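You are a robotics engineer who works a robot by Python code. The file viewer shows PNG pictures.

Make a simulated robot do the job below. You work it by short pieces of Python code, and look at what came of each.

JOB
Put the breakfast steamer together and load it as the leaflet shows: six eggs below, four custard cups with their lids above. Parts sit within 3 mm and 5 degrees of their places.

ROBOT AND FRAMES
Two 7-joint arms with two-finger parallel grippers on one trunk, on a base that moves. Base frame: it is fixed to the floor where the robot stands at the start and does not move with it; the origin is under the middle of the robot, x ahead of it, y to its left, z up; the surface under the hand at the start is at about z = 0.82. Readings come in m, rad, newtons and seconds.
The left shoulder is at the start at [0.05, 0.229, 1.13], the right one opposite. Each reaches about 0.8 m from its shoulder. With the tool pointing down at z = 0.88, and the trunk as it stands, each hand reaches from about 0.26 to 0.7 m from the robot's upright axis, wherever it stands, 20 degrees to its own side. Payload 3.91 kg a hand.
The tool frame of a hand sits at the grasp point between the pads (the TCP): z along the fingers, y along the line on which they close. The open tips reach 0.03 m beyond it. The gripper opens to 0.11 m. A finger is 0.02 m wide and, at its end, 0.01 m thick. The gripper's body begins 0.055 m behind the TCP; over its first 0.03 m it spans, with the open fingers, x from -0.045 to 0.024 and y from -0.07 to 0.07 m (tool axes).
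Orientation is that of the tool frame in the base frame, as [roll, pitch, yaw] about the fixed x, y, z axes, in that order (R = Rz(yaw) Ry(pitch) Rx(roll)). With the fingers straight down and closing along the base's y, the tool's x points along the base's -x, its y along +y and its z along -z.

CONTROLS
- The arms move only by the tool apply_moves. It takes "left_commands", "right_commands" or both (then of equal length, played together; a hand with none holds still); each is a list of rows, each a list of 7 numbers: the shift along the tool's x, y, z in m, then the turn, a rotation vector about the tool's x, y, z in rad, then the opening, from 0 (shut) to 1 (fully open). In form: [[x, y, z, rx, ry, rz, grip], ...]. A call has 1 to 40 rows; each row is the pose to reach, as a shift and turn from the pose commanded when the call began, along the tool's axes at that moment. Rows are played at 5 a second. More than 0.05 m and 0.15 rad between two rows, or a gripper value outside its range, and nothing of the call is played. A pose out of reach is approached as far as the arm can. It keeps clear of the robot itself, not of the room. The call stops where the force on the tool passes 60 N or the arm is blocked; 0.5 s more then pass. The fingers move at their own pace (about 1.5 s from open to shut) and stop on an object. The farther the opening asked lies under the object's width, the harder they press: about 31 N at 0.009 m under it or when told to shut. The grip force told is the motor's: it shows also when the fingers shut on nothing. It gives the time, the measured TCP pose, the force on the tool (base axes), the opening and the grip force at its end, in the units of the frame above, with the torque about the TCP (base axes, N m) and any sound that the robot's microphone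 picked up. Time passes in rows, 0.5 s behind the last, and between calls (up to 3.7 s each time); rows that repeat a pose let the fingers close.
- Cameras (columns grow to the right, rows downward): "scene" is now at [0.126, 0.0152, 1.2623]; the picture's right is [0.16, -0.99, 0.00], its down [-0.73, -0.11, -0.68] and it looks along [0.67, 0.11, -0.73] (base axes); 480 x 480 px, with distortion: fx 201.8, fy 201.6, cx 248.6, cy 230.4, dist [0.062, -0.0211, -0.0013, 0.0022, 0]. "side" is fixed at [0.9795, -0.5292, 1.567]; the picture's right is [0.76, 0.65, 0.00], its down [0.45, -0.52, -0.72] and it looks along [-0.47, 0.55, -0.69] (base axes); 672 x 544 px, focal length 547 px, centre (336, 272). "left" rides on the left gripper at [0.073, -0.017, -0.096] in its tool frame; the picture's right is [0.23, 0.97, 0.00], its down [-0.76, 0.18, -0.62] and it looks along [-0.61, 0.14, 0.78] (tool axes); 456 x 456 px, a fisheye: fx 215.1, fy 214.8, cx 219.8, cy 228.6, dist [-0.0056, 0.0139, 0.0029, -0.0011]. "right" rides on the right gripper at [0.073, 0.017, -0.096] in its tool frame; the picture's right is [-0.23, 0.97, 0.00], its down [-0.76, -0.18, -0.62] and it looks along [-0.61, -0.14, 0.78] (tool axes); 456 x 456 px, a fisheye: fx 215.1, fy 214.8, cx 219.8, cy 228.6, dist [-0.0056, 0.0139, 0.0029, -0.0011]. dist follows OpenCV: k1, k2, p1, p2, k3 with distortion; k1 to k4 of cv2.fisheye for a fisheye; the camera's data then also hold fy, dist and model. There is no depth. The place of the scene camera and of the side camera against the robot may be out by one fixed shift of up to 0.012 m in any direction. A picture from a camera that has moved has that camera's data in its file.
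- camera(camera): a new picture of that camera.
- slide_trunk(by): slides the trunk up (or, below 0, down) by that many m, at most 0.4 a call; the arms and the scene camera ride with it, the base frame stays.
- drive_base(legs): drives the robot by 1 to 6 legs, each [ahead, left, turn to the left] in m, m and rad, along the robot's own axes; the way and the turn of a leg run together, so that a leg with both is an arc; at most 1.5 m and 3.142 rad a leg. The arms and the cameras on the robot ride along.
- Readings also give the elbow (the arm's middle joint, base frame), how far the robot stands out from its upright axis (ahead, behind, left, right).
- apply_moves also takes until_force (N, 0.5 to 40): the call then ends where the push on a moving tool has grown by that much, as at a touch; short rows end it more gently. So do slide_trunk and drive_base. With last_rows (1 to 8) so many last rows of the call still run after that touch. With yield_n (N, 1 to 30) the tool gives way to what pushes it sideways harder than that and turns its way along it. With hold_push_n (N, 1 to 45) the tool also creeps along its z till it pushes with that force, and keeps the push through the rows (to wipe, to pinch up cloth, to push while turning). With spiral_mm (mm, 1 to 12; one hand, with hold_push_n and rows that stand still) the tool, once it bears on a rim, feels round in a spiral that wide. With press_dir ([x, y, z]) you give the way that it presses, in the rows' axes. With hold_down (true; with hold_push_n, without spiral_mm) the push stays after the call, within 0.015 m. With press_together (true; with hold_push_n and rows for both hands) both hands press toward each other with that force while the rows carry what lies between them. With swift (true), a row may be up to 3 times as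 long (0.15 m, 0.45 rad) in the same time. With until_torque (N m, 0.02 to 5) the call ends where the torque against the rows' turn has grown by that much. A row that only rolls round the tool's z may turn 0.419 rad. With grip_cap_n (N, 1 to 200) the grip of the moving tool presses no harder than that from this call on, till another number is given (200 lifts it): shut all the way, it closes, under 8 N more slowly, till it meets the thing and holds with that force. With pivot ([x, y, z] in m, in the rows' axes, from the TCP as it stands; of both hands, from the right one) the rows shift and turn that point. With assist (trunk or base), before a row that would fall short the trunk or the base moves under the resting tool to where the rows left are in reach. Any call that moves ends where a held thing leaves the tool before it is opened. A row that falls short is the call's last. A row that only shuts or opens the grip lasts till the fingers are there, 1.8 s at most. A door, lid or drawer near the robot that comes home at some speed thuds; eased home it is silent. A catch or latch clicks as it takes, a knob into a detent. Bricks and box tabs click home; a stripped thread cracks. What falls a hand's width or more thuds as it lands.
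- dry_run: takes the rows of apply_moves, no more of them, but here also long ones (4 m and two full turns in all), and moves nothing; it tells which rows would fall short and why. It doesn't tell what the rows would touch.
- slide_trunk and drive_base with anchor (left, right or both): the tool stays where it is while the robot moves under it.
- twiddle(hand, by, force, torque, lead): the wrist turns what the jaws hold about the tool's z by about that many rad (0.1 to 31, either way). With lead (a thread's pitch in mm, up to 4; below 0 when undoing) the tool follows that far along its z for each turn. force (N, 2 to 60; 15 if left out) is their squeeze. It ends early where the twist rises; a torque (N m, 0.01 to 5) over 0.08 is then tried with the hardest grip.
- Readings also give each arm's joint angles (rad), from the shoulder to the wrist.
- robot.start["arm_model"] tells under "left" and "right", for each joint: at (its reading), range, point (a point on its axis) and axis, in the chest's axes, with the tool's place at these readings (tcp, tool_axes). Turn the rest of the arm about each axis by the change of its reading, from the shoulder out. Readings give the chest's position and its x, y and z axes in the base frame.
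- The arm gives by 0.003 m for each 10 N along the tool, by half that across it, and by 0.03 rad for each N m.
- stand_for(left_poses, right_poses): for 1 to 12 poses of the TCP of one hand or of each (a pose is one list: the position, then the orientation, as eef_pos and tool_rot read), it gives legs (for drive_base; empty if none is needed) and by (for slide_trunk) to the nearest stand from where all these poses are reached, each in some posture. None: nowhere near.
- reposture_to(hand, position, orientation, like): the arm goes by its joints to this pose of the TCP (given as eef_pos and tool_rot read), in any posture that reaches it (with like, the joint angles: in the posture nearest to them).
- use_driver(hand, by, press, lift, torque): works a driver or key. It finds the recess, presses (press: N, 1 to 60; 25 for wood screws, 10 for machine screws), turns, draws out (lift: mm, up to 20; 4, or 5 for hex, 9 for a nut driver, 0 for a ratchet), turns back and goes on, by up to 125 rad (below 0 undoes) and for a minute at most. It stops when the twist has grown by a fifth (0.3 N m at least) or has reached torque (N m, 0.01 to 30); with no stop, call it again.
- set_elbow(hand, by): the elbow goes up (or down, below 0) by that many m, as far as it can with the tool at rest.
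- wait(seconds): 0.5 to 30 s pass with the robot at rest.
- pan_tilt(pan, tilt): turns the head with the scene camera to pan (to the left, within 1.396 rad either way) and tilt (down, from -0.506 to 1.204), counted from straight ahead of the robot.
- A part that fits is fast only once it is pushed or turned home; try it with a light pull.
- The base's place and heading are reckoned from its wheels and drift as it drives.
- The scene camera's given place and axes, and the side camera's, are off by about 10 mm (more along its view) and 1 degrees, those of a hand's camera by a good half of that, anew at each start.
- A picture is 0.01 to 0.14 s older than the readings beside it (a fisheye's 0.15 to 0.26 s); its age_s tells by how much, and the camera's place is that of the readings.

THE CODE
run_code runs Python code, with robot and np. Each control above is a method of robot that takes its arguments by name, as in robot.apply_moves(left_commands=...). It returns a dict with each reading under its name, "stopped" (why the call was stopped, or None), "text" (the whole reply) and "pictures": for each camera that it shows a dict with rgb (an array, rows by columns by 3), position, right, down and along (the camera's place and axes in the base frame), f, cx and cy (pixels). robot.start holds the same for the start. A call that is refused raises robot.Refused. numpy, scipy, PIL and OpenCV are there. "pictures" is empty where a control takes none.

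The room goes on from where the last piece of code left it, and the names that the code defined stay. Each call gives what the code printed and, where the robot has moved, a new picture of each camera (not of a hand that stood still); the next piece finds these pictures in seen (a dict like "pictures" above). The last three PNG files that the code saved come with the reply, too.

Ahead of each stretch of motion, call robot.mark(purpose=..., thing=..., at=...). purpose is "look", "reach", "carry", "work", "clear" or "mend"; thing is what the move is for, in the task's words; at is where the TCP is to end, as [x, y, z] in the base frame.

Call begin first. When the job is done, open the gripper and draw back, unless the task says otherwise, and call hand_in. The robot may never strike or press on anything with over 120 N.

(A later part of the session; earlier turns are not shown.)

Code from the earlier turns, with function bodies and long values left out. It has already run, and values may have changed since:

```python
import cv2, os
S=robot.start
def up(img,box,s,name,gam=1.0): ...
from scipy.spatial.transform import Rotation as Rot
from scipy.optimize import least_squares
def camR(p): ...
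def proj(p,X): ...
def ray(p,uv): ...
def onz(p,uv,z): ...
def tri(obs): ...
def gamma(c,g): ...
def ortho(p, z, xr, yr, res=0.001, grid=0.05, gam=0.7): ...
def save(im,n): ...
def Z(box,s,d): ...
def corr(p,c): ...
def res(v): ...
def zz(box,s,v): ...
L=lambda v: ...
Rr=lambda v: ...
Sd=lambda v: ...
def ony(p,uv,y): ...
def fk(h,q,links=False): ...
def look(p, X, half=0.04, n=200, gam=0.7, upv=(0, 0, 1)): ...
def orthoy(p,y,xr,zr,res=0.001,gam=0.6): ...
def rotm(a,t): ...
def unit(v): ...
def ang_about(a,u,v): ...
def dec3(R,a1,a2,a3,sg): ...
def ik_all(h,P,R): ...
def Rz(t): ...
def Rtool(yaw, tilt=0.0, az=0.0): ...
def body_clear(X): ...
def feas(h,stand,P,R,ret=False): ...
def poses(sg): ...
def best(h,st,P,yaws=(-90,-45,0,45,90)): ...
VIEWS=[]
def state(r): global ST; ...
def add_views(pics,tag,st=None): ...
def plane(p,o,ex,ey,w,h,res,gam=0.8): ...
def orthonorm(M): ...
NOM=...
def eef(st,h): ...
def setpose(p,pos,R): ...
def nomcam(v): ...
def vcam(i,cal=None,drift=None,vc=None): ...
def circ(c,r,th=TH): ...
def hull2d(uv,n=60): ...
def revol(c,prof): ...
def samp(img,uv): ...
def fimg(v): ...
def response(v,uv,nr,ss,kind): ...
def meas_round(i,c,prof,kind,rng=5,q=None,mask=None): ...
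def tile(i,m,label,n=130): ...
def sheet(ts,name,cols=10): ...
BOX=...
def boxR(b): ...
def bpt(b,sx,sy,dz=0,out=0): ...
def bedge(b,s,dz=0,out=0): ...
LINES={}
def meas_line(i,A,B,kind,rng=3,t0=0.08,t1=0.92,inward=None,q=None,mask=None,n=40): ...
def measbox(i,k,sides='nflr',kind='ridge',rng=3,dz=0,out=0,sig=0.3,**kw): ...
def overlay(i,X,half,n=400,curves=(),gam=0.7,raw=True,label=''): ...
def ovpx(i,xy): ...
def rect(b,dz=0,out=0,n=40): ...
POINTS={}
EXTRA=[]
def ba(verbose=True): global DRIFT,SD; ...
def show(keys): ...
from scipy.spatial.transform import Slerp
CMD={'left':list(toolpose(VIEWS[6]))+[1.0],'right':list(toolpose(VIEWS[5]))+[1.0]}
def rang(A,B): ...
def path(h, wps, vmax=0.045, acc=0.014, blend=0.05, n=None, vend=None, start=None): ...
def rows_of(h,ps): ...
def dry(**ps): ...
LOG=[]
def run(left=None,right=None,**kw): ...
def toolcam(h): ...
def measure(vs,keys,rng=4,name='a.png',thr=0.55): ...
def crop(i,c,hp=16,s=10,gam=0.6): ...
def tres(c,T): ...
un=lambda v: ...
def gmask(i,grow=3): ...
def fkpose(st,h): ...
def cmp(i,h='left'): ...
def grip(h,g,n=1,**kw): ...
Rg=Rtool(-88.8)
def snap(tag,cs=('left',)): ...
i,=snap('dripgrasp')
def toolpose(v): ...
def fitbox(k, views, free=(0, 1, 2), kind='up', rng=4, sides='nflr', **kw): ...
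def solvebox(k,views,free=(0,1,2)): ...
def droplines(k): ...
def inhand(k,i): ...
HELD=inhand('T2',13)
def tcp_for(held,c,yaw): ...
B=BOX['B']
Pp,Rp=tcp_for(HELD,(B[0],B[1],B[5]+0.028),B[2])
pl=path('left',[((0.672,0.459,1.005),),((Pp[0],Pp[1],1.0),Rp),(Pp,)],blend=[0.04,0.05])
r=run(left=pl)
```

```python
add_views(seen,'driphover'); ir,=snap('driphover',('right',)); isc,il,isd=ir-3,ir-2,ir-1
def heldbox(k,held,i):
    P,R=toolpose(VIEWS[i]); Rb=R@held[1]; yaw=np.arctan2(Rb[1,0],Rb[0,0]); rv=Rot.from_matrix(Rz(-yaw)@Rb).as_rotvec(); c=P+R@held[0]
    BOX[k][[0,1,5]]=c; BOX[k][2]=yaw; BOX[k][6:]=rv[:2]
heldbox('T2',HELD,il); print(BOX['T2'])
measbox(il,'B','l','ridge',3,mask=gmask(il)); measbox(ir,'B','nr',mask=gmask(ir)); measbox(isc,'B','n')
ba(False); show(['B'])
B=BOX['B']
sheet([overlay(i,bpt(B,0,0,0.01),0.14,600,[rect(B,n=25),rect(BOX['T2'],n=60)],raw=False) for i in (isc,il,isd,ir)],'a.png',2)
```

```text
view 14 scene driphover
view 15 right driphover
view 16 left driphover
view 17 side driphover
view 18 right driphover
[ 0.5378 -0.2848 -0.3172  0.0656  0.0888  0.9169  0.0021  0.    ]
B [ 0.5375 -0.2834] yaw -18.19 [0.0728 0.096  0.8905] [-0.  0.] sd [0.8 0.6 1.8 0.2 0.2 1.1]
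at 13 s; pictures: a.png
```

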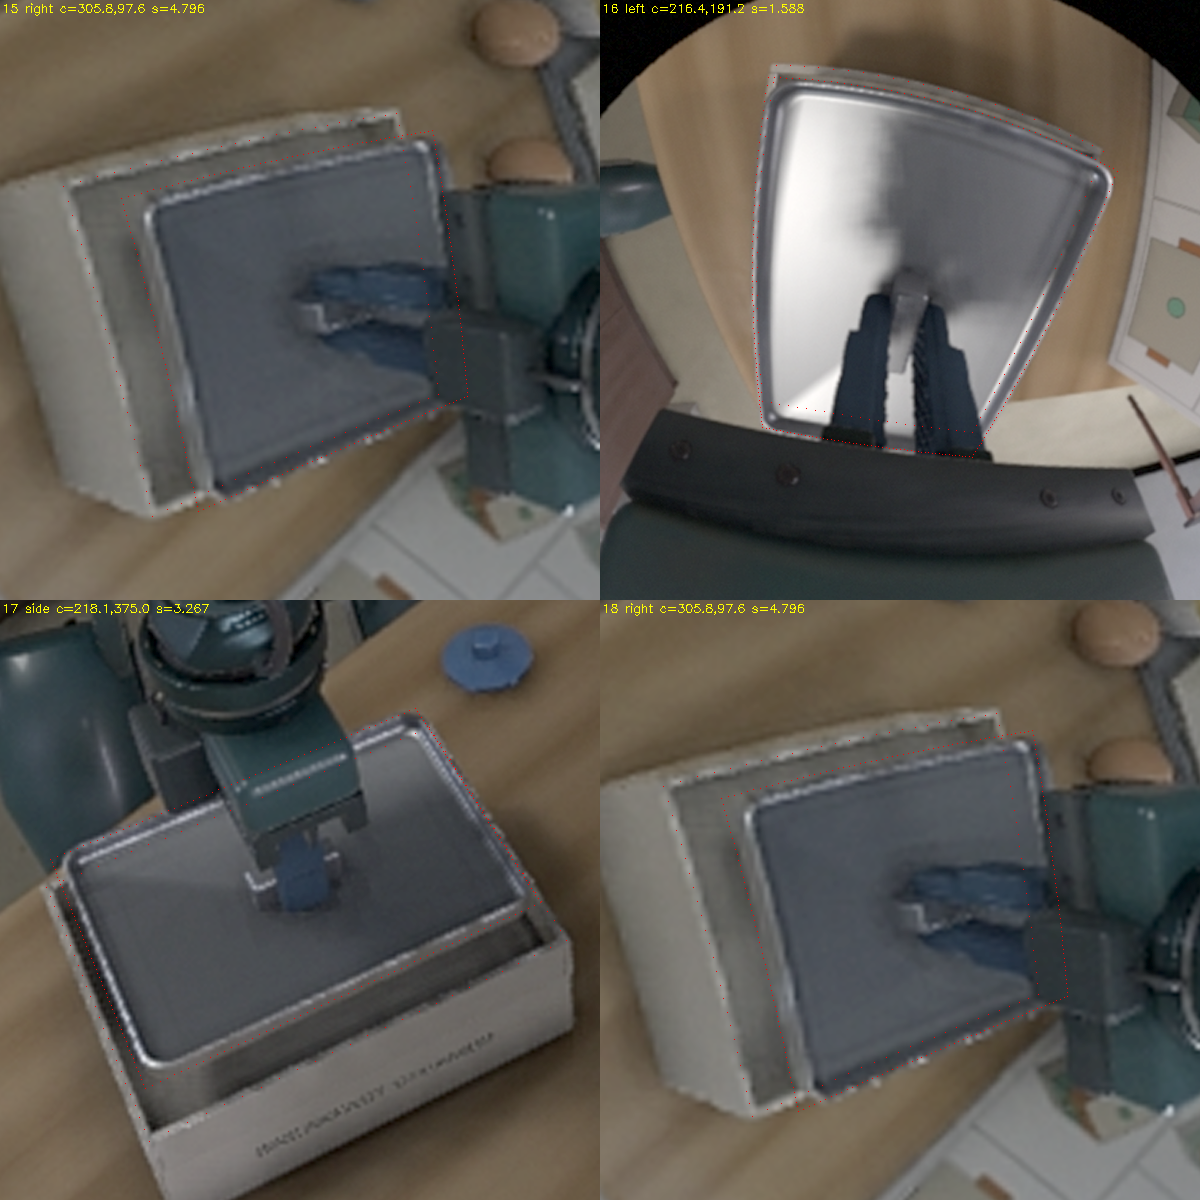

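```python
def lortho(i,b,dz=0,hx=0.095,hy=0.115,res=0.0004,gam=0.7,marks=(),label=''):
    # top view in a box's own frame: up = its +x, left = its +y
    q=vcam(i); xs=np.arange(hx,-hx,-res); ys=np.arange(hy,-hy,-res); Y,X=np.meshgrid(ys,xs)
    Pw=np.stack([X,Y,np.full_like(X,dz)],-1)@Rz(b[2]).T+[b[0],b[1],b[5]]
    uv=np.nan_to_num(proj(q,Pw),nan=-10).astype(np.float32); im=gamma(cv2.remap(VIEWS[i]['p']['rgb'],uv[...,0],uv[...,1],cv2.INTER_CUBIC),gam).copy()
    for m in marks:
        for p in m: cv2.circle(im,(int(round((hy-p[1])/res)),int(round((hx-p[0])/res))),0,(255,0,0),-1)
    cv2.putText(im,'%d %s %s'%(i,VIEWS[i]['cam'],label),(2,12),0,0.4,(255,255,0),1); return im
def lrect(a,b,n=50): return rect(np.array([0,0,0,a,b,0,0,0]),n=n)
isc=14
BOX['T2'][[0,1,3,4,5]]=[0.5378,-0.2835,0.0635,0.0865,0.9205]
sheet([lortho(i,B,0.030,marks=[lrect(0.0635,0.0865)]) for i in (isc,il,isd,ir)],'a.png',2)
```

```text
at 13 s; pictures: a.png
```

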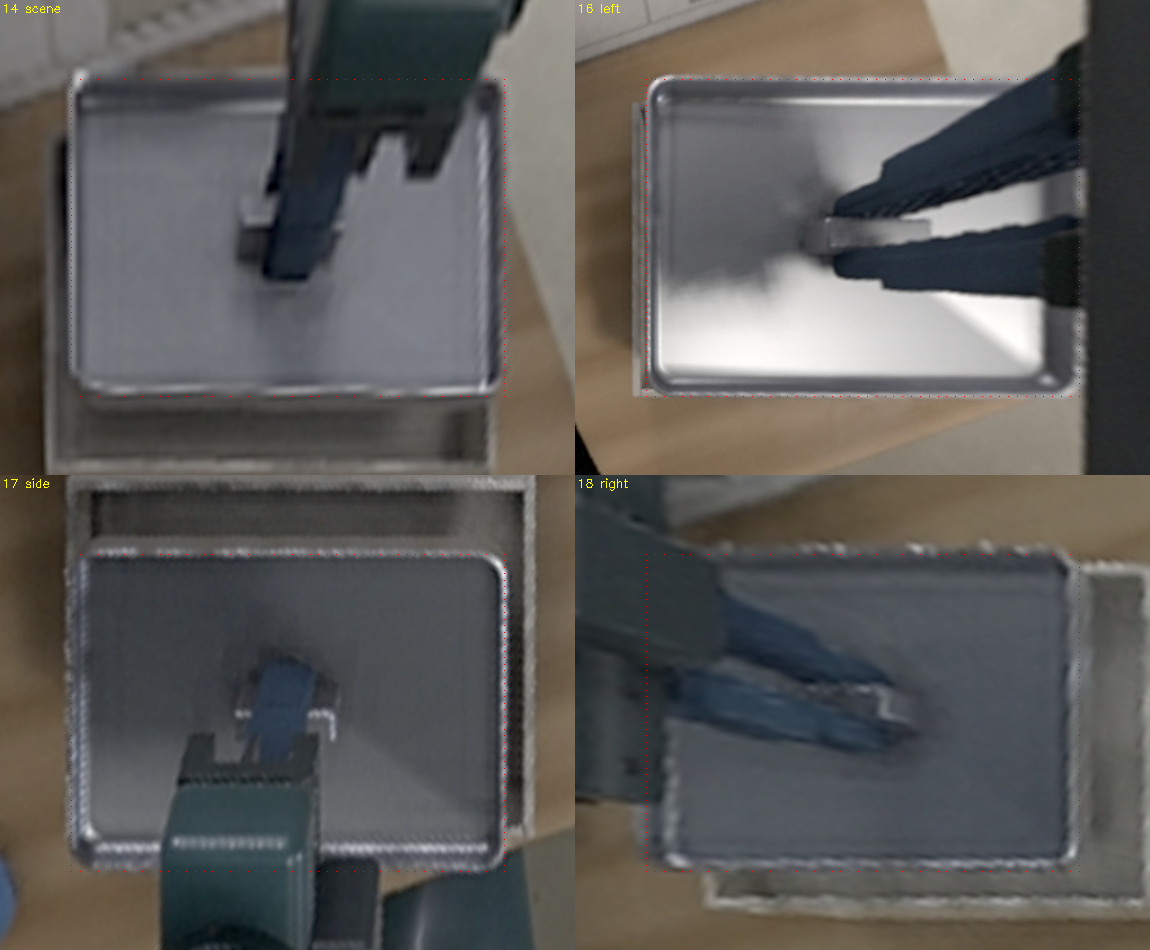

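```python
def lower(h,dxy,fast,slow,force=3.0,step=0.001,R=None,vfast=0.005,**kw):
    # straight down: 'fast' metres at the guarded pace, then up to 'slow' more in short rows
    P,R0,g=CMD[h]; R=R0 if R is None else R; n=max(1,int(np.ceil(fast/vfast))); ps=[]; sl=Slerp([0,1],Rot.from_matrix([R0,R]))
    for k in range(1,n+1):
        f=min(1,k/min(n,2)); ps.append((P+np.array([dxy[0]*f,dxy[1]*f,-fast*k/n]),sl(f).as_matrix(),g))
    for k in range(1,int(round(slow/step))+1): ps.append((ps[n-1][0]-[0,0,k*step],R,g))
    return run(**{h:ps},until_force=force,**kw)
d=Rz(B[2])@[-0.001,0,0]
robot.mark(purpose='carry',thing='drip tray',at=[0.5375,-0.283,0.907])
r=lower('left',d[:2],0.036,0.016,force=3.0)
print(r['text'])
```

```text
t 16.8 left 24 rows at [ 0.5368 -0.2819  0.9057] err mm [ 0.1 -0.   8.5] deg [ 0.02 -0.04 -0.05] F [1.3, 0.7, -0.6] T [-0.07, 0.08, -0.01] w 0.0115 30.9 q [1.464, 0.143, -1.545, 1.491, 1.463, -1.576, -0.099] elb [0.5819, 0.0153, 1.0976] chest 1.1297
STOPPED stopped in row 16 (left hand): the force on the tool changed by as much as was asked; the commanded pose now lies on the row's line, as far along as the tool got
["left joints allow a turn about the tool's z of: [2.793, -3.142]", "stopped in row 16 (left hand): the force on the tool changed by as much as was asked; the commanded pose now lies on the row's line, as far along as the tool got"]
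time: 16.8
left_eef_pos: [0.5368, -0.2819, 0.9057]
left_tool_rot: [3.137, -0.003, 1.251]
left_force: [1.3, 0.7, -0.6]
left_torque: [-0.07, 0.08, -0.01]
left_width: 0.0115
left_finger_force: 30.9
left_joint angles: [1.464, 0.143, -1.545, 1.491, 1.463, -1.576, -0.099]
left_elbow: [0.5819, 0.0153, 1.0976]
right_eef_pos: [0.419, -0.5648, 1.1501]
right_tool_rot: [2.746, 0.033, 2.697]
right_force: [-0.2, -0.8, 0.3]
right_torque: [0.01, 0.0, -0.03]
right_width: 0.1099
right_finger_force: 0.1
right_joint angles: [1.991, 1.096, -1.531, 1.44, -1.059, 1.805, -2.646]
right_elbow: [0.1115, -0.5911, 1.1956]
left joints allow a turn about the tool's z of: [2.793, -3.142]
trunk travel left (down, up): [-0.35, 0.153]
robot x, y, heading: [0.1507, -0.0597, -0.447]
stands out: [0.504, 0.295, 0.307, 0.553]
chest position: [0.1493, -0.0594, 1.1297]
chest axes: [[0.9029, -0.4298, 0.0], [0.4298, 0.9029, 0.0], [0.0, 0.0, 1.0]]
head pan, tilt: [0.155, 0.824]
stopped in row 16 (left hand): the force on the tool changed by as much as was asked; the commanded pose now lies on the row's line, as far along as the tool got
at 17 s; pictures: scene, left, side
```

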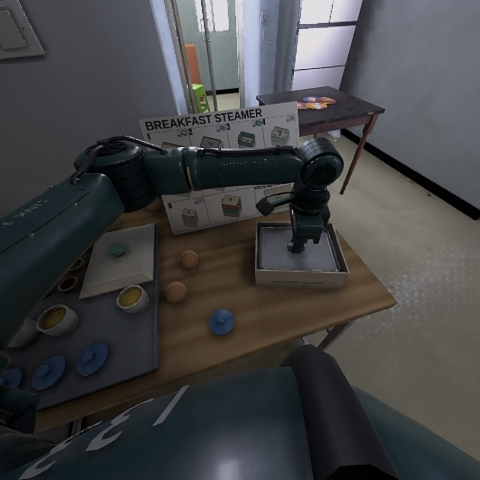

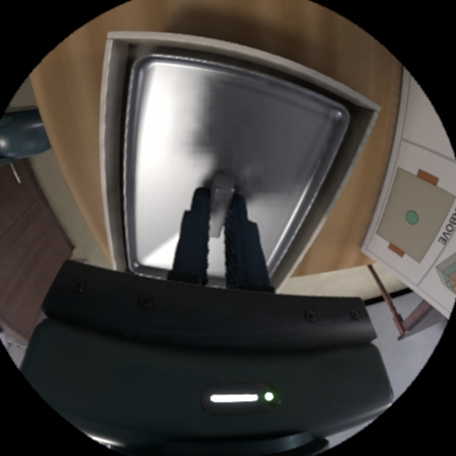

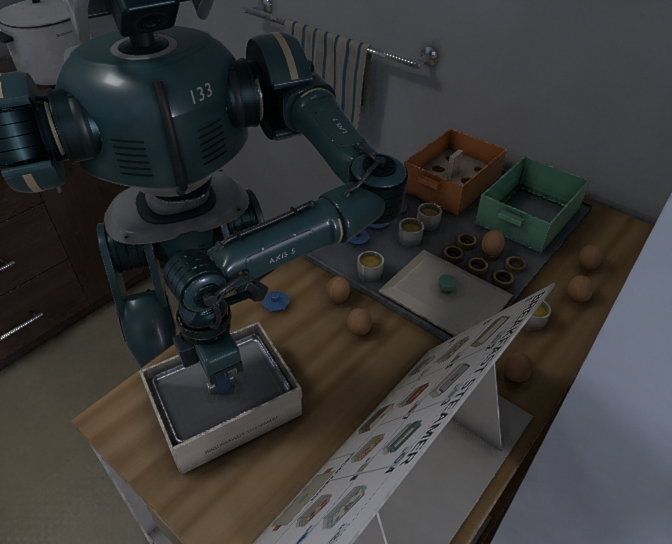

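```python
def newviews(tag):
    n=len(VIEWS); out={}
    for c,p in seen.items():
        VIEWS.append(dict(cam=c,p=p,tag=tag,st=dict(ST))); out[c]=len(VIEWS)-1
    print(tag,out); return out
def online(h,ps,P,start):
    pts=np.array([start]+[p[0] for p in ps]); best=None
    for k in range(len(pts)-1):
        d=pts[k+1]-pts[k]; t=np.clip((P-pts[k])@d/max(d@d,1e-12),0,1); X=pts[k]+t*d; e=np.linalg.norm(X-P)
        if best is None or e<best[0]: best=(e,X,k)
    return best[1],best[2]
def run(left=None,right=None,**kw):
    ps={h:p for h,p in (('left',left),('right',right)) if p is not None}
    r=robot.apply_moves(**{h+'_commands':rows_of(h,p) for h,p in ps.items()},**kw); state(r)
    for h,p in ps.items():
        P,R=eef(r,h)
        if r['stopped']:
            X,k=online(h,p,P,CMD[h][0]); CMD[h]=[X,p[k][1],p[k][2]]
        else: CMD[h]=list(p[-1])
        e=P-CMD[h][0]; er=Rot.from_matrix(R@CMD[h][1].T).as_rotvec()
        print('t',r['time'],h,len(p),'rows at',P,'err mm',(e*1000).round(1),'deg',np.degrees(er).round(2),'F',r[h+'_force'],'T',r[h+'_torque'],'w',r[h+'_width'],r[h+'_finger_force'],'q',r[h+'_joint angles'],'elb',r[h+'_elbow'],'chest',r['chest position'][2])
        LOG.append((h,CMD[h],dict(ST)))
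    if r['stopped']: print('STOPPED',r['stopped'])
    extra=[l for l in r['text'].split('\n') if l.split(':')[0] not in S and 'joints allow' not in l and l!=r['stopped'] and 'right_mean' not in l]
    if extra: print(extra)
    return r
CMD['left'][0]=np.r_[LOG[-1][1][0][:2],ST['left_eef_pos'][2]]
V=newviews('dripdown')
measbox(V['left'],'B','nfl','ridge',3,mask=gmask(V['left'])); measbox(V['scene'],'B','nl'); measbox(V['right'],'B','nr')
ba(False); show(['B']); B=BOX['B']; cmp(V['left'])
sheet([lortho(V['left'],B,-0.013,marks=[lrect(0.0635,0.0865)]),lortho(V['left'],B,0,marks=[lrect(B[3],B[4])]),lortho(V['side'],B,-0.013,marks=[lrect(0.0635,0.0865)]),lortho(V['right'],B,-0.013,marks=[lrect(0.0635,0.0865)])],'a.png',2)
```

```text
dripdown {'scene': 19, 'right': 20, 'left': 21, 'side': 22}
B [ 0.5368 -0.2826] yaw -18.25 [0.0726 0.0959 0.89  ] [-0.  0.] sd [0.5 0.5 1.5 0.2 0.2 1. ]
21 fused [ 0.5369 -0.2814  0.9062] eef- [-0.1 -0.5 -0.5] fk- [-1.   0.3 -0.6] [0.06 0.09 0.04] cmd- [-0.2 -0.5 -0.5] [-0.03 -0.04  0.03]
at 17 s; pictures: a.png
```

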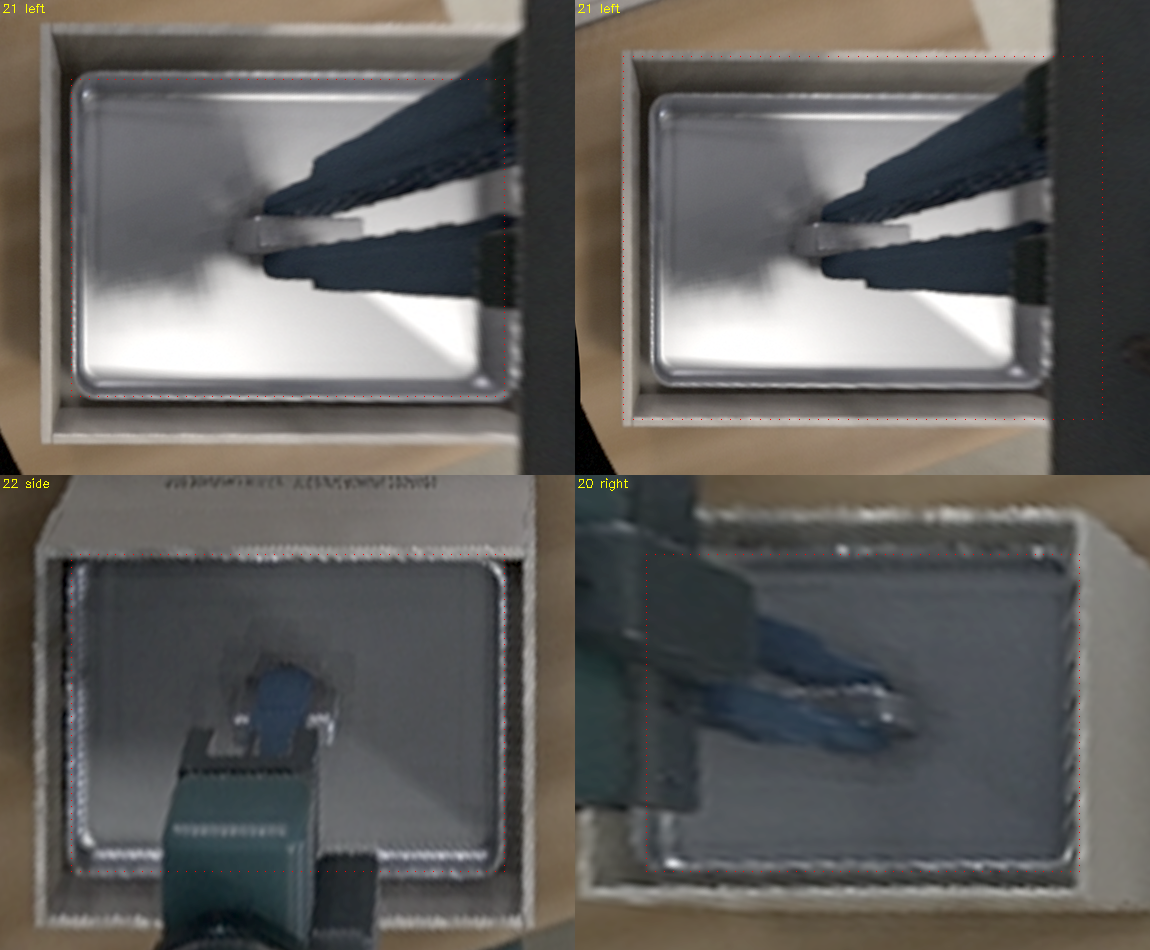

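```python
droplines('T2')
def shiftcheck(i,j,X,hp=12):
    c=proj(vcam(i),np.asarray(X,float)).round().astype(int); g=lambda k:cv2.cvtColor(VIEWS[k]['p']['rgb'],cv2.COLOR_RGB2GRAY).astype(np.float32)
    a=g(i)[c[1]-hp:c[1]+hp,c[0]-hp:c[0]+hp]; b=g(j)[c[1]-hp-4:c[1]+hp+4,c[0]-hp-4:c[0]+hp+4]
    M=np.array([[1,0,4],[0,1,4]],np.float32)
    try: cc,M=cv2.findTransformECC(a,b,M,cv2.MOTION_TRANSLATION,(3,60,1e-5),None,3)
    except Exception: return None
    return (M[:,2]-4).round(2),round(cc,2)
G=BOX['G']
print([shiftcheck(11,22,bpt(B,1,s,-0.06)) for s in(-1,1)],[shiftcheck(11,22,bpt(G,*s)) for s in((1,1),(-1,-1),(1,-1))])
Pg=bpt(G,-1,0,out=-0.0025); Pg[2]=0.893; Rg=Rtool(np.degrees(G[2])-90)
robot.mark(purpose='clear',thing='drip tray',at=[0.537,-0.282,0.98])
r=grip('left',0.32)
P=CMD['left'][0]
pl=path('left',[((P[0],P[1],0.985),),((Pg[0],Pg[1],0.995),Rg),(Pg,)],blend=[0.04,0.04])
print(len(pl),np.array([p[0] for p in pl])[-7:])
robot.mark(purpose='reach',thing='green tier',at=Pg.tolist())
r=run(left=pl)
```

```text
[(array([-0.05, -0.04], dtype=float32), 1.0), (array([-0.02,  0.04], dtype=float32), 1.0)] [(array([ 0.17, -0.21], dtype=float32), 0.8), (array([ 0.12, -0.21], dtype=float32), 1.0), (array([ 0.  , -0.12], dtype=float32), 0.99)]
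t 17.6 left 1 rows at [ 0.5368 -0.2819  0.9056] err mm [ 0.1 -0.  -0.1] deg [ 0.05  0.07 -0.05] F [0.0, -0.2, -0.1] T [-0.04, 0.04, 0.03] w 0.0349 0.1 q [1.464, 0.143, -1.545, 1.491, 1.463, -1.576, -0.099] elb [0.5819, 0.0153, 1.0976] chest 1.1297
['left_mean force: [-0.06, 0.01, 0.19]']
23 [[0.5883 0.3429 0.9934]
 [0.5919 0.3872 0.994 ]
 [0.5956 0.4311 0.9904]
 [0.5978 0.4581 0.9591]
 [0.5978 0.4582 0.9234]
 [0.5978 0.4582 0.9014]
 [0.5978 0.4582 0.893 ]]
t 22.7 left 23 rows at [0.5964 0.4582 0.8943] err mm [-1.4 -0.   1.3] deg [ 0.11  0.04 -0.04] F [0.9, 0.2, 0.5] T [-0.02, 0.01, 0.0] w 0.0349 0.0 q [1.468, 2.056, -1.66, 1.611, 1.611, -1.389, -1.559] elb [0.3032, 0.4354, 1.1388] chest 1.1254
at 23 s; pictures: scene, left, side
```

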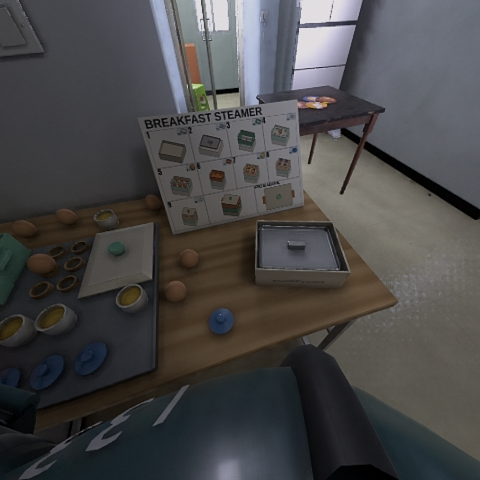

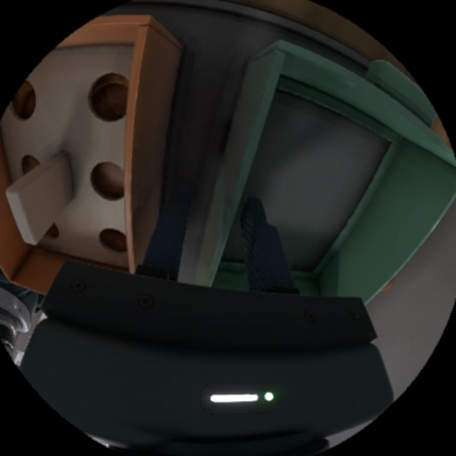

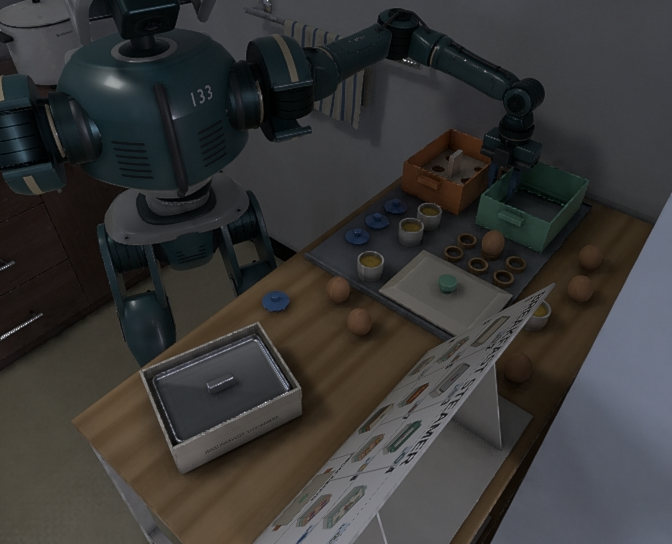

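```python
V=newviews('greengrasp'); il=V['left']; cmp(il)
up(seen['left']['rgb'],(0,0,456,310),2.8,'a.png',0.55)
G=BOX['G']
sheet([lortho(il,G,0,0.1,0.12,0.0004,0.55,marks=[lrect(G[3],G[4]),lrect(0.0715,0.094)]),lortho(il,G,-0.07,0.1,0.12,0.0004,0.55,marks=[lrect(G[3],G[4]),lrect(0.0715,0.094)]),lortho(il,BOX['O'],0,0.1,0.12,0.0004,0.55,marks=[lrect(0.075,0.098)]),lortho(il,BOX['O'],-0.05,0.1,0.12,0.0004,0.55,marks=[lrect(0.0715,0.094)])],'b.png',2)
```

```text
greengrasp {'scene': 23, 'right': 24, 'left': 25, 'side': 26}
25 fused [0.5964 0.4585 0.8939] eef- [-0.  -0.3  0.4] fk- [-0.5  0.  -0.7] [-0.03 -0.01 -0.01] cmd- [ 1.4 -0.3 -0.9] [-0.09 -0.01  0.14]
at 23 s; pictures: a.png, b.png
```

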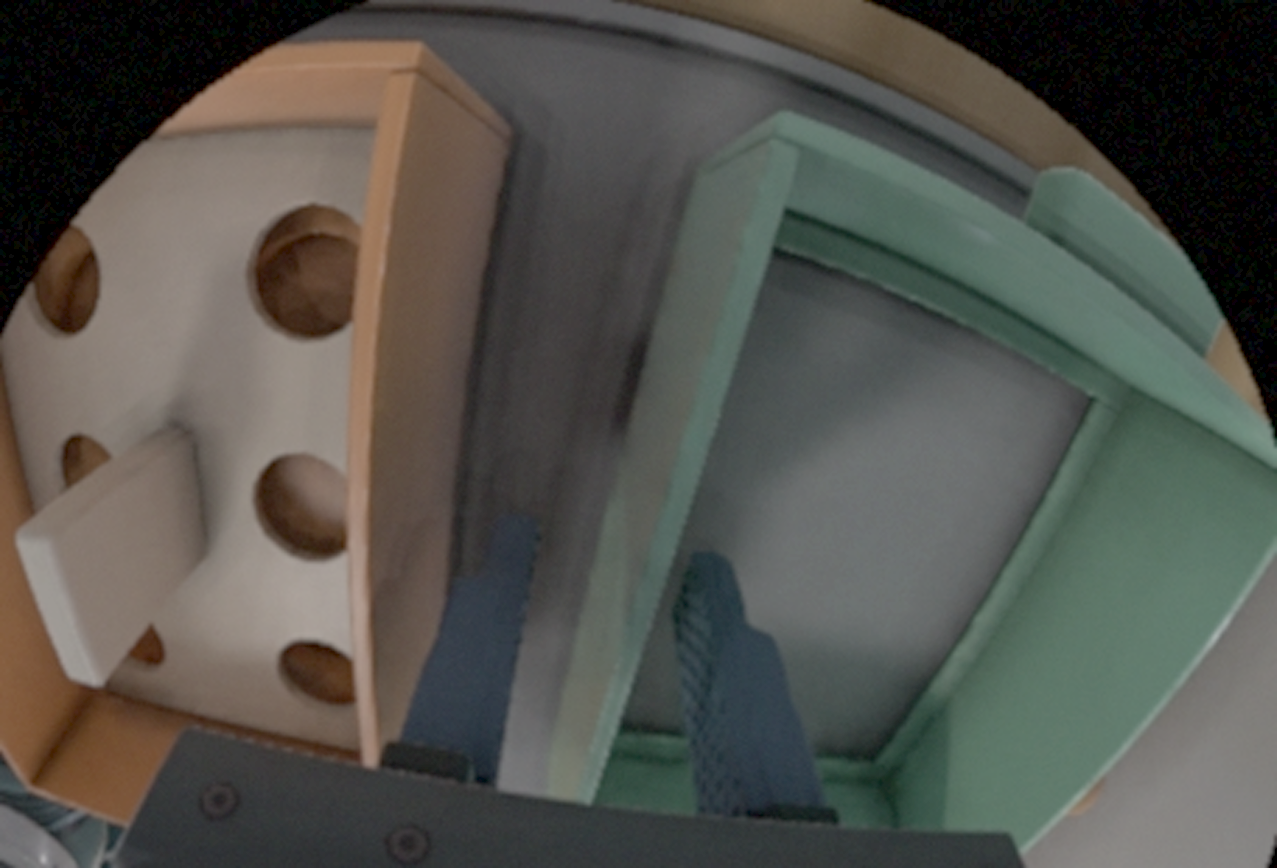

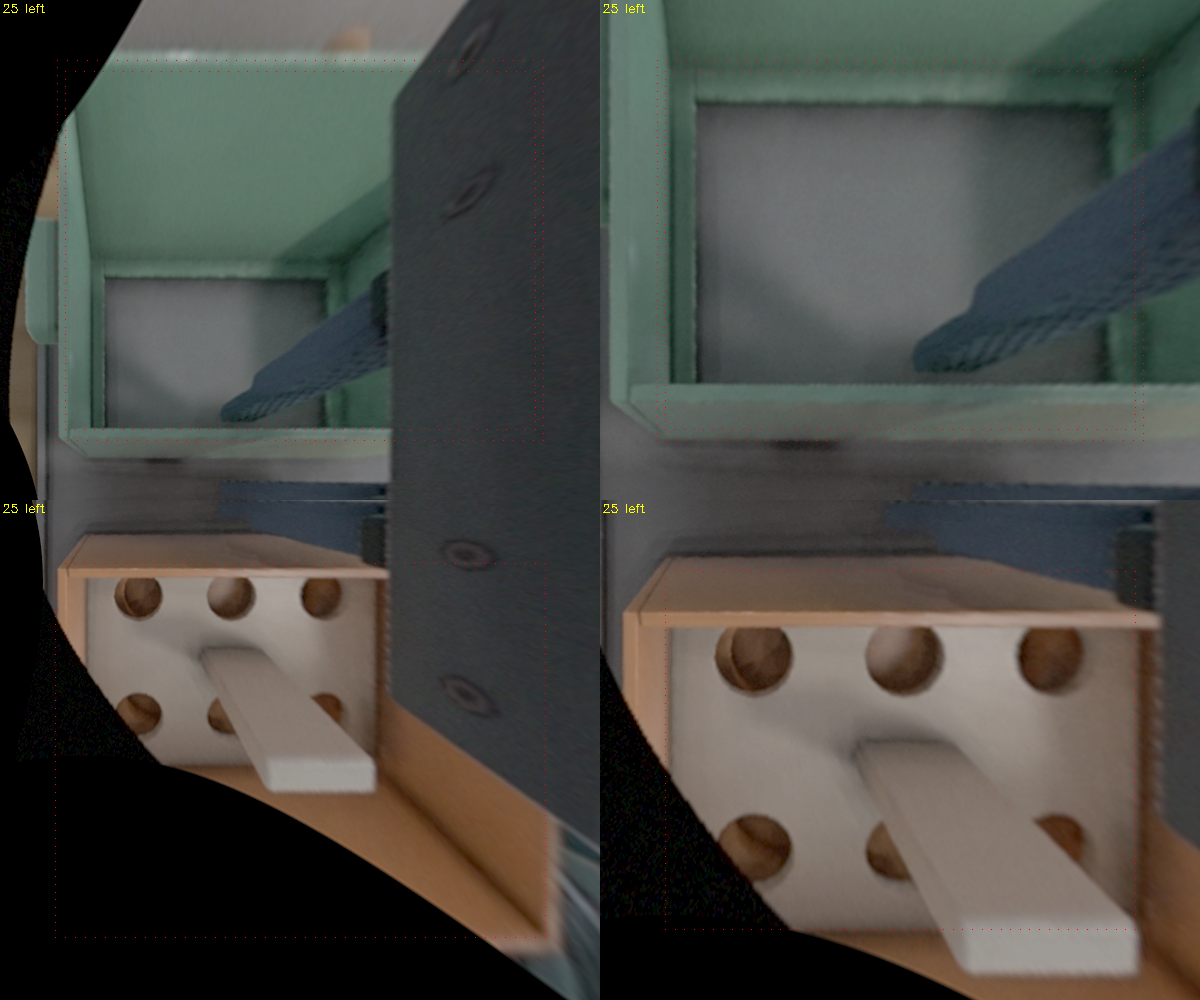

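```python
for k,uv in Z((0,0),2.8,dict(Gnl=(780,111),Ofl=(421,42),Ra=(15,533),Rb=(51,541),Rc=(103,686),Rd=(70,678))).items(): POINTS[(il,k)]=uv
droplines('G'); droplines('O'); droplines('T'); ba(False); show(['Gnl','Gnr','Gfl','Ofl','Ofr','Ra','Rb','Rc','Rd'])
BOX['G']=np.array([0.671,0.4598,np.radians(1.26),0.0748,0.098,0.908,0,0]); BOX['O']=np.array([0.4795,0.455,np.radians(1.26),0.0748,0.098,0.908,0,0])
measbox(10,'G','nflr','edge',1.6,mask=gmask(10)); measbox(10,'O','lr','edge',1.6,mask=gmask(10)); measbox(10,'O','f','up',1.6,mask=gmask(10))
measbox(12,'G','nf','edge',3,mask=gmask(12)); measbox(il,'G','f','edge',3,mask=gmask(il)); measbox(il,'G','l','edge',3,mask=gmask(il),t0=0.02,t1=0.28); measbox(il,'O','l','edge',3,mask=gmask(il),t0=0.5,t1=.98)
measbox(3,'G','nl','edge',1.2);measbox(3,'O','nl','edge',1.2)
EXTRA+=[([(('b','G'),j,1),(('b','O'),j,-1)],0,0.0002) for j in (3,4,5)]
ba(False); show(['G','O','B'])
sheet([overlay(i,bpt(BOX['G'],-1,0),hf,650,[rect(BOX['G']),rect(BOX['O'])],gam=0.6) for i,hf in ((10,0.17),(12,0.14),(il,0.12),(3,0.2))],'a.png',2)
```

```text
Gnl [0.5943 0.5545 0.9075] sd [0.5 0.6 1.2]
Gnr [0.5992 0.359  0.9076] sd [0.7 1.  1.2]
Gfl [0.7445 0.5574 0.9075] sd [0.8 0.8 1.2]
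Ofl [0.5507 0.5538 0.9076] sd [0.6 0.6 1.1]
Ofr [0.5551 0.3604 0.908 ] sd [0.7 0.8 1.2]
Ra [0.4725 0.4738 0.9121] sd [0.9 0.7 1.2]
Rb [0.484  0.4737 0.9122] sd [0.9 0.7 1.2]
Rc [0.4839 0.4348 0.912 ] sd [0.8 0.8 1.2]
Rd [0.4728 0.4345 0.9121] sd [0.9 0.8 1.2]
G [0.6712 0.4601] yaw 1.19 [0.0755 0.0962 0.9074] [-0. -0.] sd [0.4 0.6 2.  0.3 0.4 1.1]
O [0.4776 0.4559] yaw 1.06 [0.0753 0.0962 0.9073] [-0. -0.] sd [0.7 0.7 3.7 0.3 0.4 1.1]
B [ 0.5369 -0.2827] yaw -18.25 [0.0727 0.0959 0.8899] [-0.  0.] sd [0.5 0.5 1.5 0.2 0.2 1. ]
at 23 s; pictures: a.png
```

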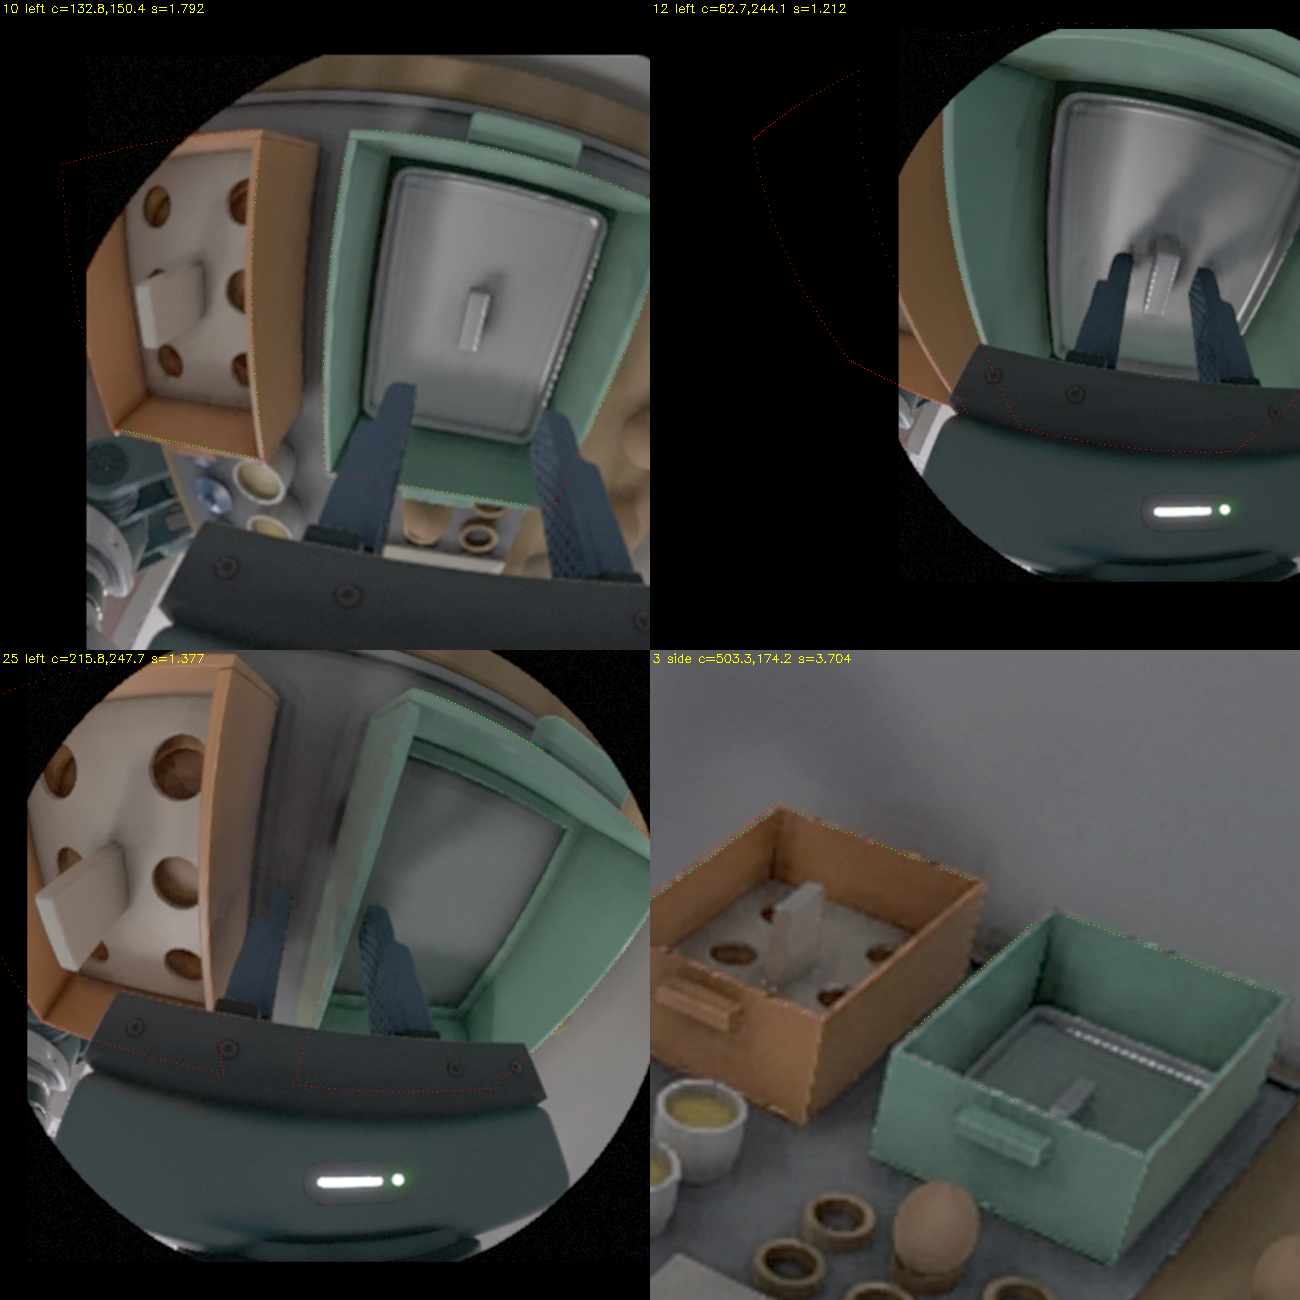

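```python
for key in [(10,'G','r',0,0),(10,'O','r',0,0)]: LINES.pop(key,None)
EXTRA+=[([(('b','G'),4,1)],0.098,0.0003)]
ba(False); show(['G','O','B'])
robot.mark(purpose='reach',thing='green tier',at=Pg.tolist())
r=grip('left',0.0)
il2,isd2=snap('greenheld',('left','side'))
BOX['G2']=BOX['G'].copy()
measbox(il2,'G2','f','edge',3,mask=gmask(il2)); measbox(il2,'G2','l','edge',3,mask=gmask(il2),t0=0.02,t1=0.28); measbox(isd2,'G2','nl','edge',1.2)
solvebox('G2',[il2,isd2]); HELD=inhand('G2',il2); droplines('G2')
print([shiftcheck(26,isd2,bpt(G,*s)) for s in((1,1),(-1,-1),(1,-1))])
sheet([lortho(il2,BOX['G2'],0,0.1,0.12,0.0004,0.55,marks=[lrect(0.075,0.098),lrect(0.072,0.095)]),lortho(isd2,BOX['G2'],0,0.1,0.12,0.0004,0.55,marks=[lrect(0.075,0.098)])],'a.png',2)
```

```text
G [0.6712 0.4584] yaw 1.19 [0.0753 0.098  0.9076] [-0. -0.] sd [0.4 0.6 2.  0.3 0.3 1.1]
O [0.478  0.4523] yaw 1.02 [0.0752 0.098  0.9076] [-0. -0.] sd [0.8 1.6 4.1 0.4 0.4 1.1]
B [ 0.5369 -0.2827] yaw -18.25 [0.0727 0.0959 0.89  ] [-0.  0.] sd [0.5 0.5 1.5 0.2 0.2 1. ]
t 23.4 left 1 rows at [0.5963 0.4583 0.8942] err mm [-1.5  0.1  1.2] deg [ 0.11  0.04 -0.04] F [-0.1, 0.9, -0.7] T [0.03, 0.01, -0.03] w 0.0036 30.9 q [1.468, 2.056, -1.66, 1.611, 1.611, -1.389, -1.559] elb [0.3032, 0.4354, 1.1388] chest 1.1254
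['left_mean force: [0.03, -0.16, 0.0]']
view 27 left greenheld
view 28 side greenheld
G2 [0.6705 0.4582] yaw 1.15 [0.0753 0.098  0.9076] [-0. -0.] res [-0.1 -0.   0.1 -0.  -0.2  0.5 -0.3 -0.8] [(27, 'f'), (27, 'l'), (28, 'n'), (28, 'l')]
in hand [-0.0017  0.0741 -0.0137] [-0.01 -0.1  -0.08]
[(array([-0.32, -0.29], dtype=float32), 0.97), (array([-0.44, -0.06], dtype=float32), 0.99), (array([-0.49, -0.29], dtype=float32), 0.99)]
at 23 s; pictures: scene, left, side, a.png
```

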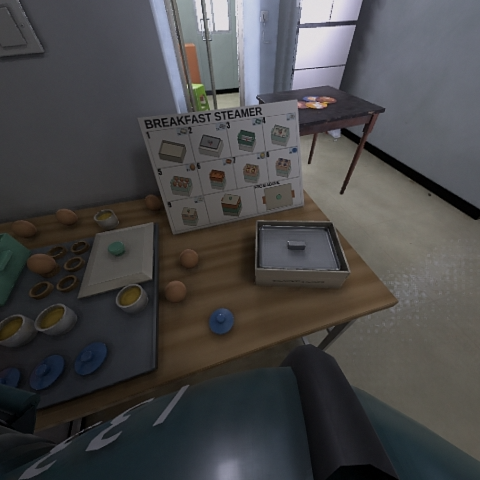

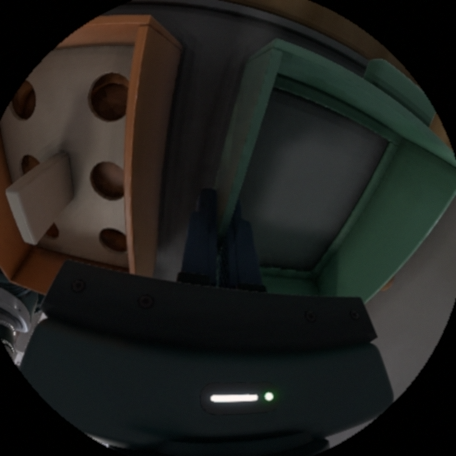

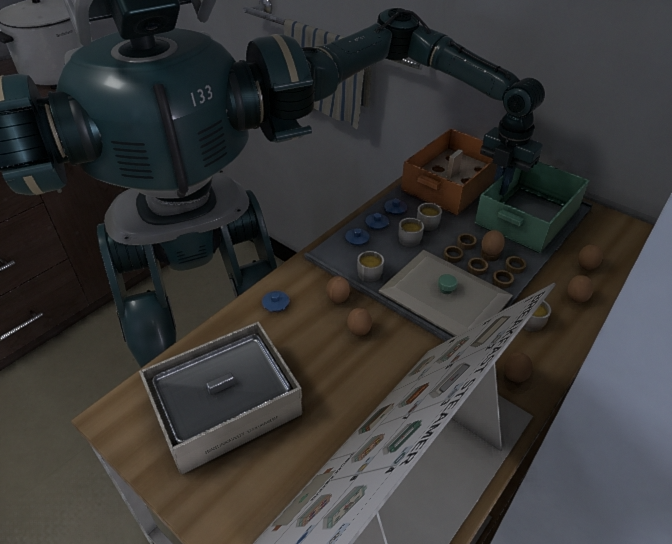

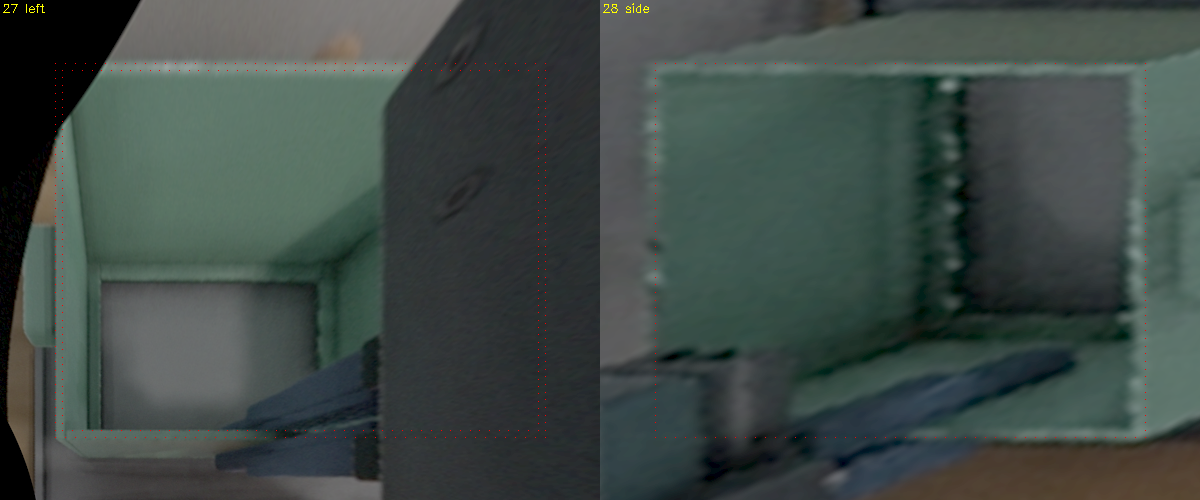

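```python
HELD=(np.array([-0.0017,0.0735,-0.0137]),Rtool(-90).T); B=BOX['B']
Pp,Rp=tcp_for(HELD,(B[0],B[1],0.99),B[2]); P=CMD['left'][0]
pl=path('left',[((P[0],P[1],1.005),),((0.575,0.08,1.01),Rtool(-98)),((Pp[0],Pp[1],1.005),Rp),(Pp,)],blend=[0.04,0.2,0.028],vmax=0.042,acc=0.011)
print(Pp); d=dry(left=pl)
if 'every row' in d['text']:
    robot.mark(purpose='carry',thing='green tier',at=[float(Pp[0]),float(Pp[1]),0.951])
    r=run(left=pl)
```

```text
[ 0.4676 -0.2581  0.9763]
dry {'left': 24} every row is in reach
t 28.6 left 24 rows at [ 0.4663 -0.2594  0.9769] err mm [-1.3 -1.3  0.6] deg [-0.05  0.23  0.32] F [0.6, -0.7, -1.7] T [0.02, 0.11, 0.03] w 0.0035 30.9 q [1.578, 0.148, -1.45, 1.744, 1.6, -1.688, 0.159] elb [0.5837, 0.0154, 1.1339] chest 1.1272
at 29 s; pictures: scene, left, side
```

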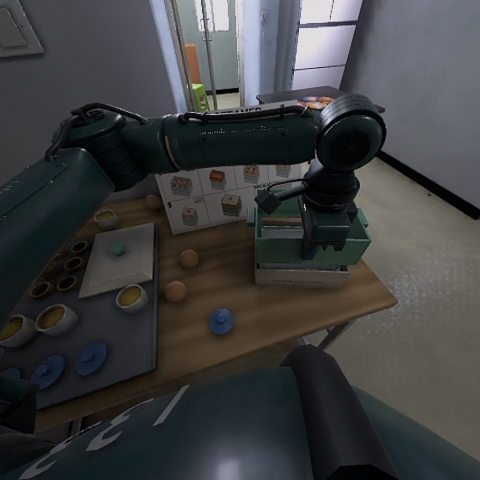

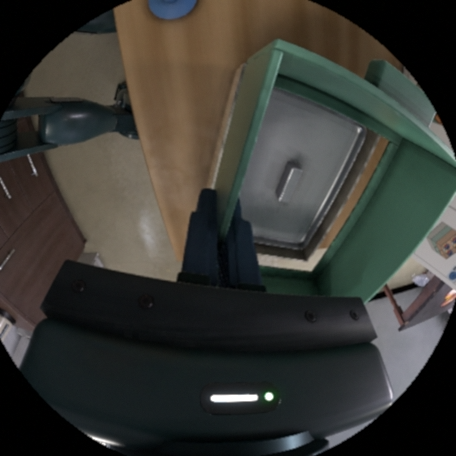

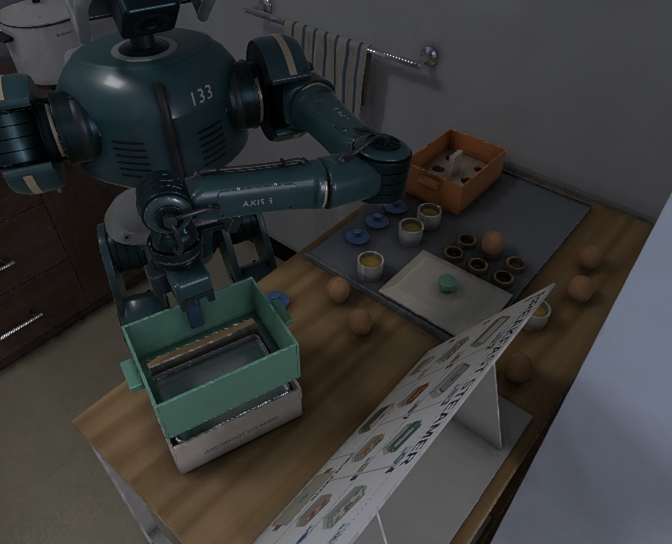

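```python
V=newviews('greenhover'); il=V['left']; cmp(il)
heldbox('G2',HELD,il); show(['G2'])
measbox(il,'B','f','ridge',3,mask=gmask(il),t0=0.05,t1=0.7); measbox(V['scene'],'B','n'); measbox(V['right'],'B','r')
ba(False); show(['B']); B=BOX['B']
G2=BOX['G2']
sheet([overlay(V[c],bpt(B,0,0,0.04),0.15,650,[rect(B,n=25,out=0.002),rect(G2,n=40),rect(G2,-0.074,n=40)],raw=False) for c in ('scene','left','side','right')],'a.png',2)
```

```text
greenhover {'scene': 29, 'right': 30, 'left': 31, 'side': 32}
31 fused [ 0.4663 -0.2587  0.9772] eef- [-0.  -0.7 -0.3] fk- [-0.2 -0.3  0.7] [-0.01 -0.06  0.03] cmd- [ 1.3  0.6 -0.9] [ 0.05 -0.16 -0.31]
G2 [ 0.5358 -0.2829] yaw -17.94 [0.0753 0.098  0.9907] [-0.1  0.1] sd [0. 0. 0. 0. 0. 0.]
B [ 0.5363 -0.2823] yaw -18.28 [0.0726 0.0959 0.8898] [-0.  0.] sd [0.4 0.5 1.4 0.2 0.2 1. ]
at 29 s; pictures: a.png
```

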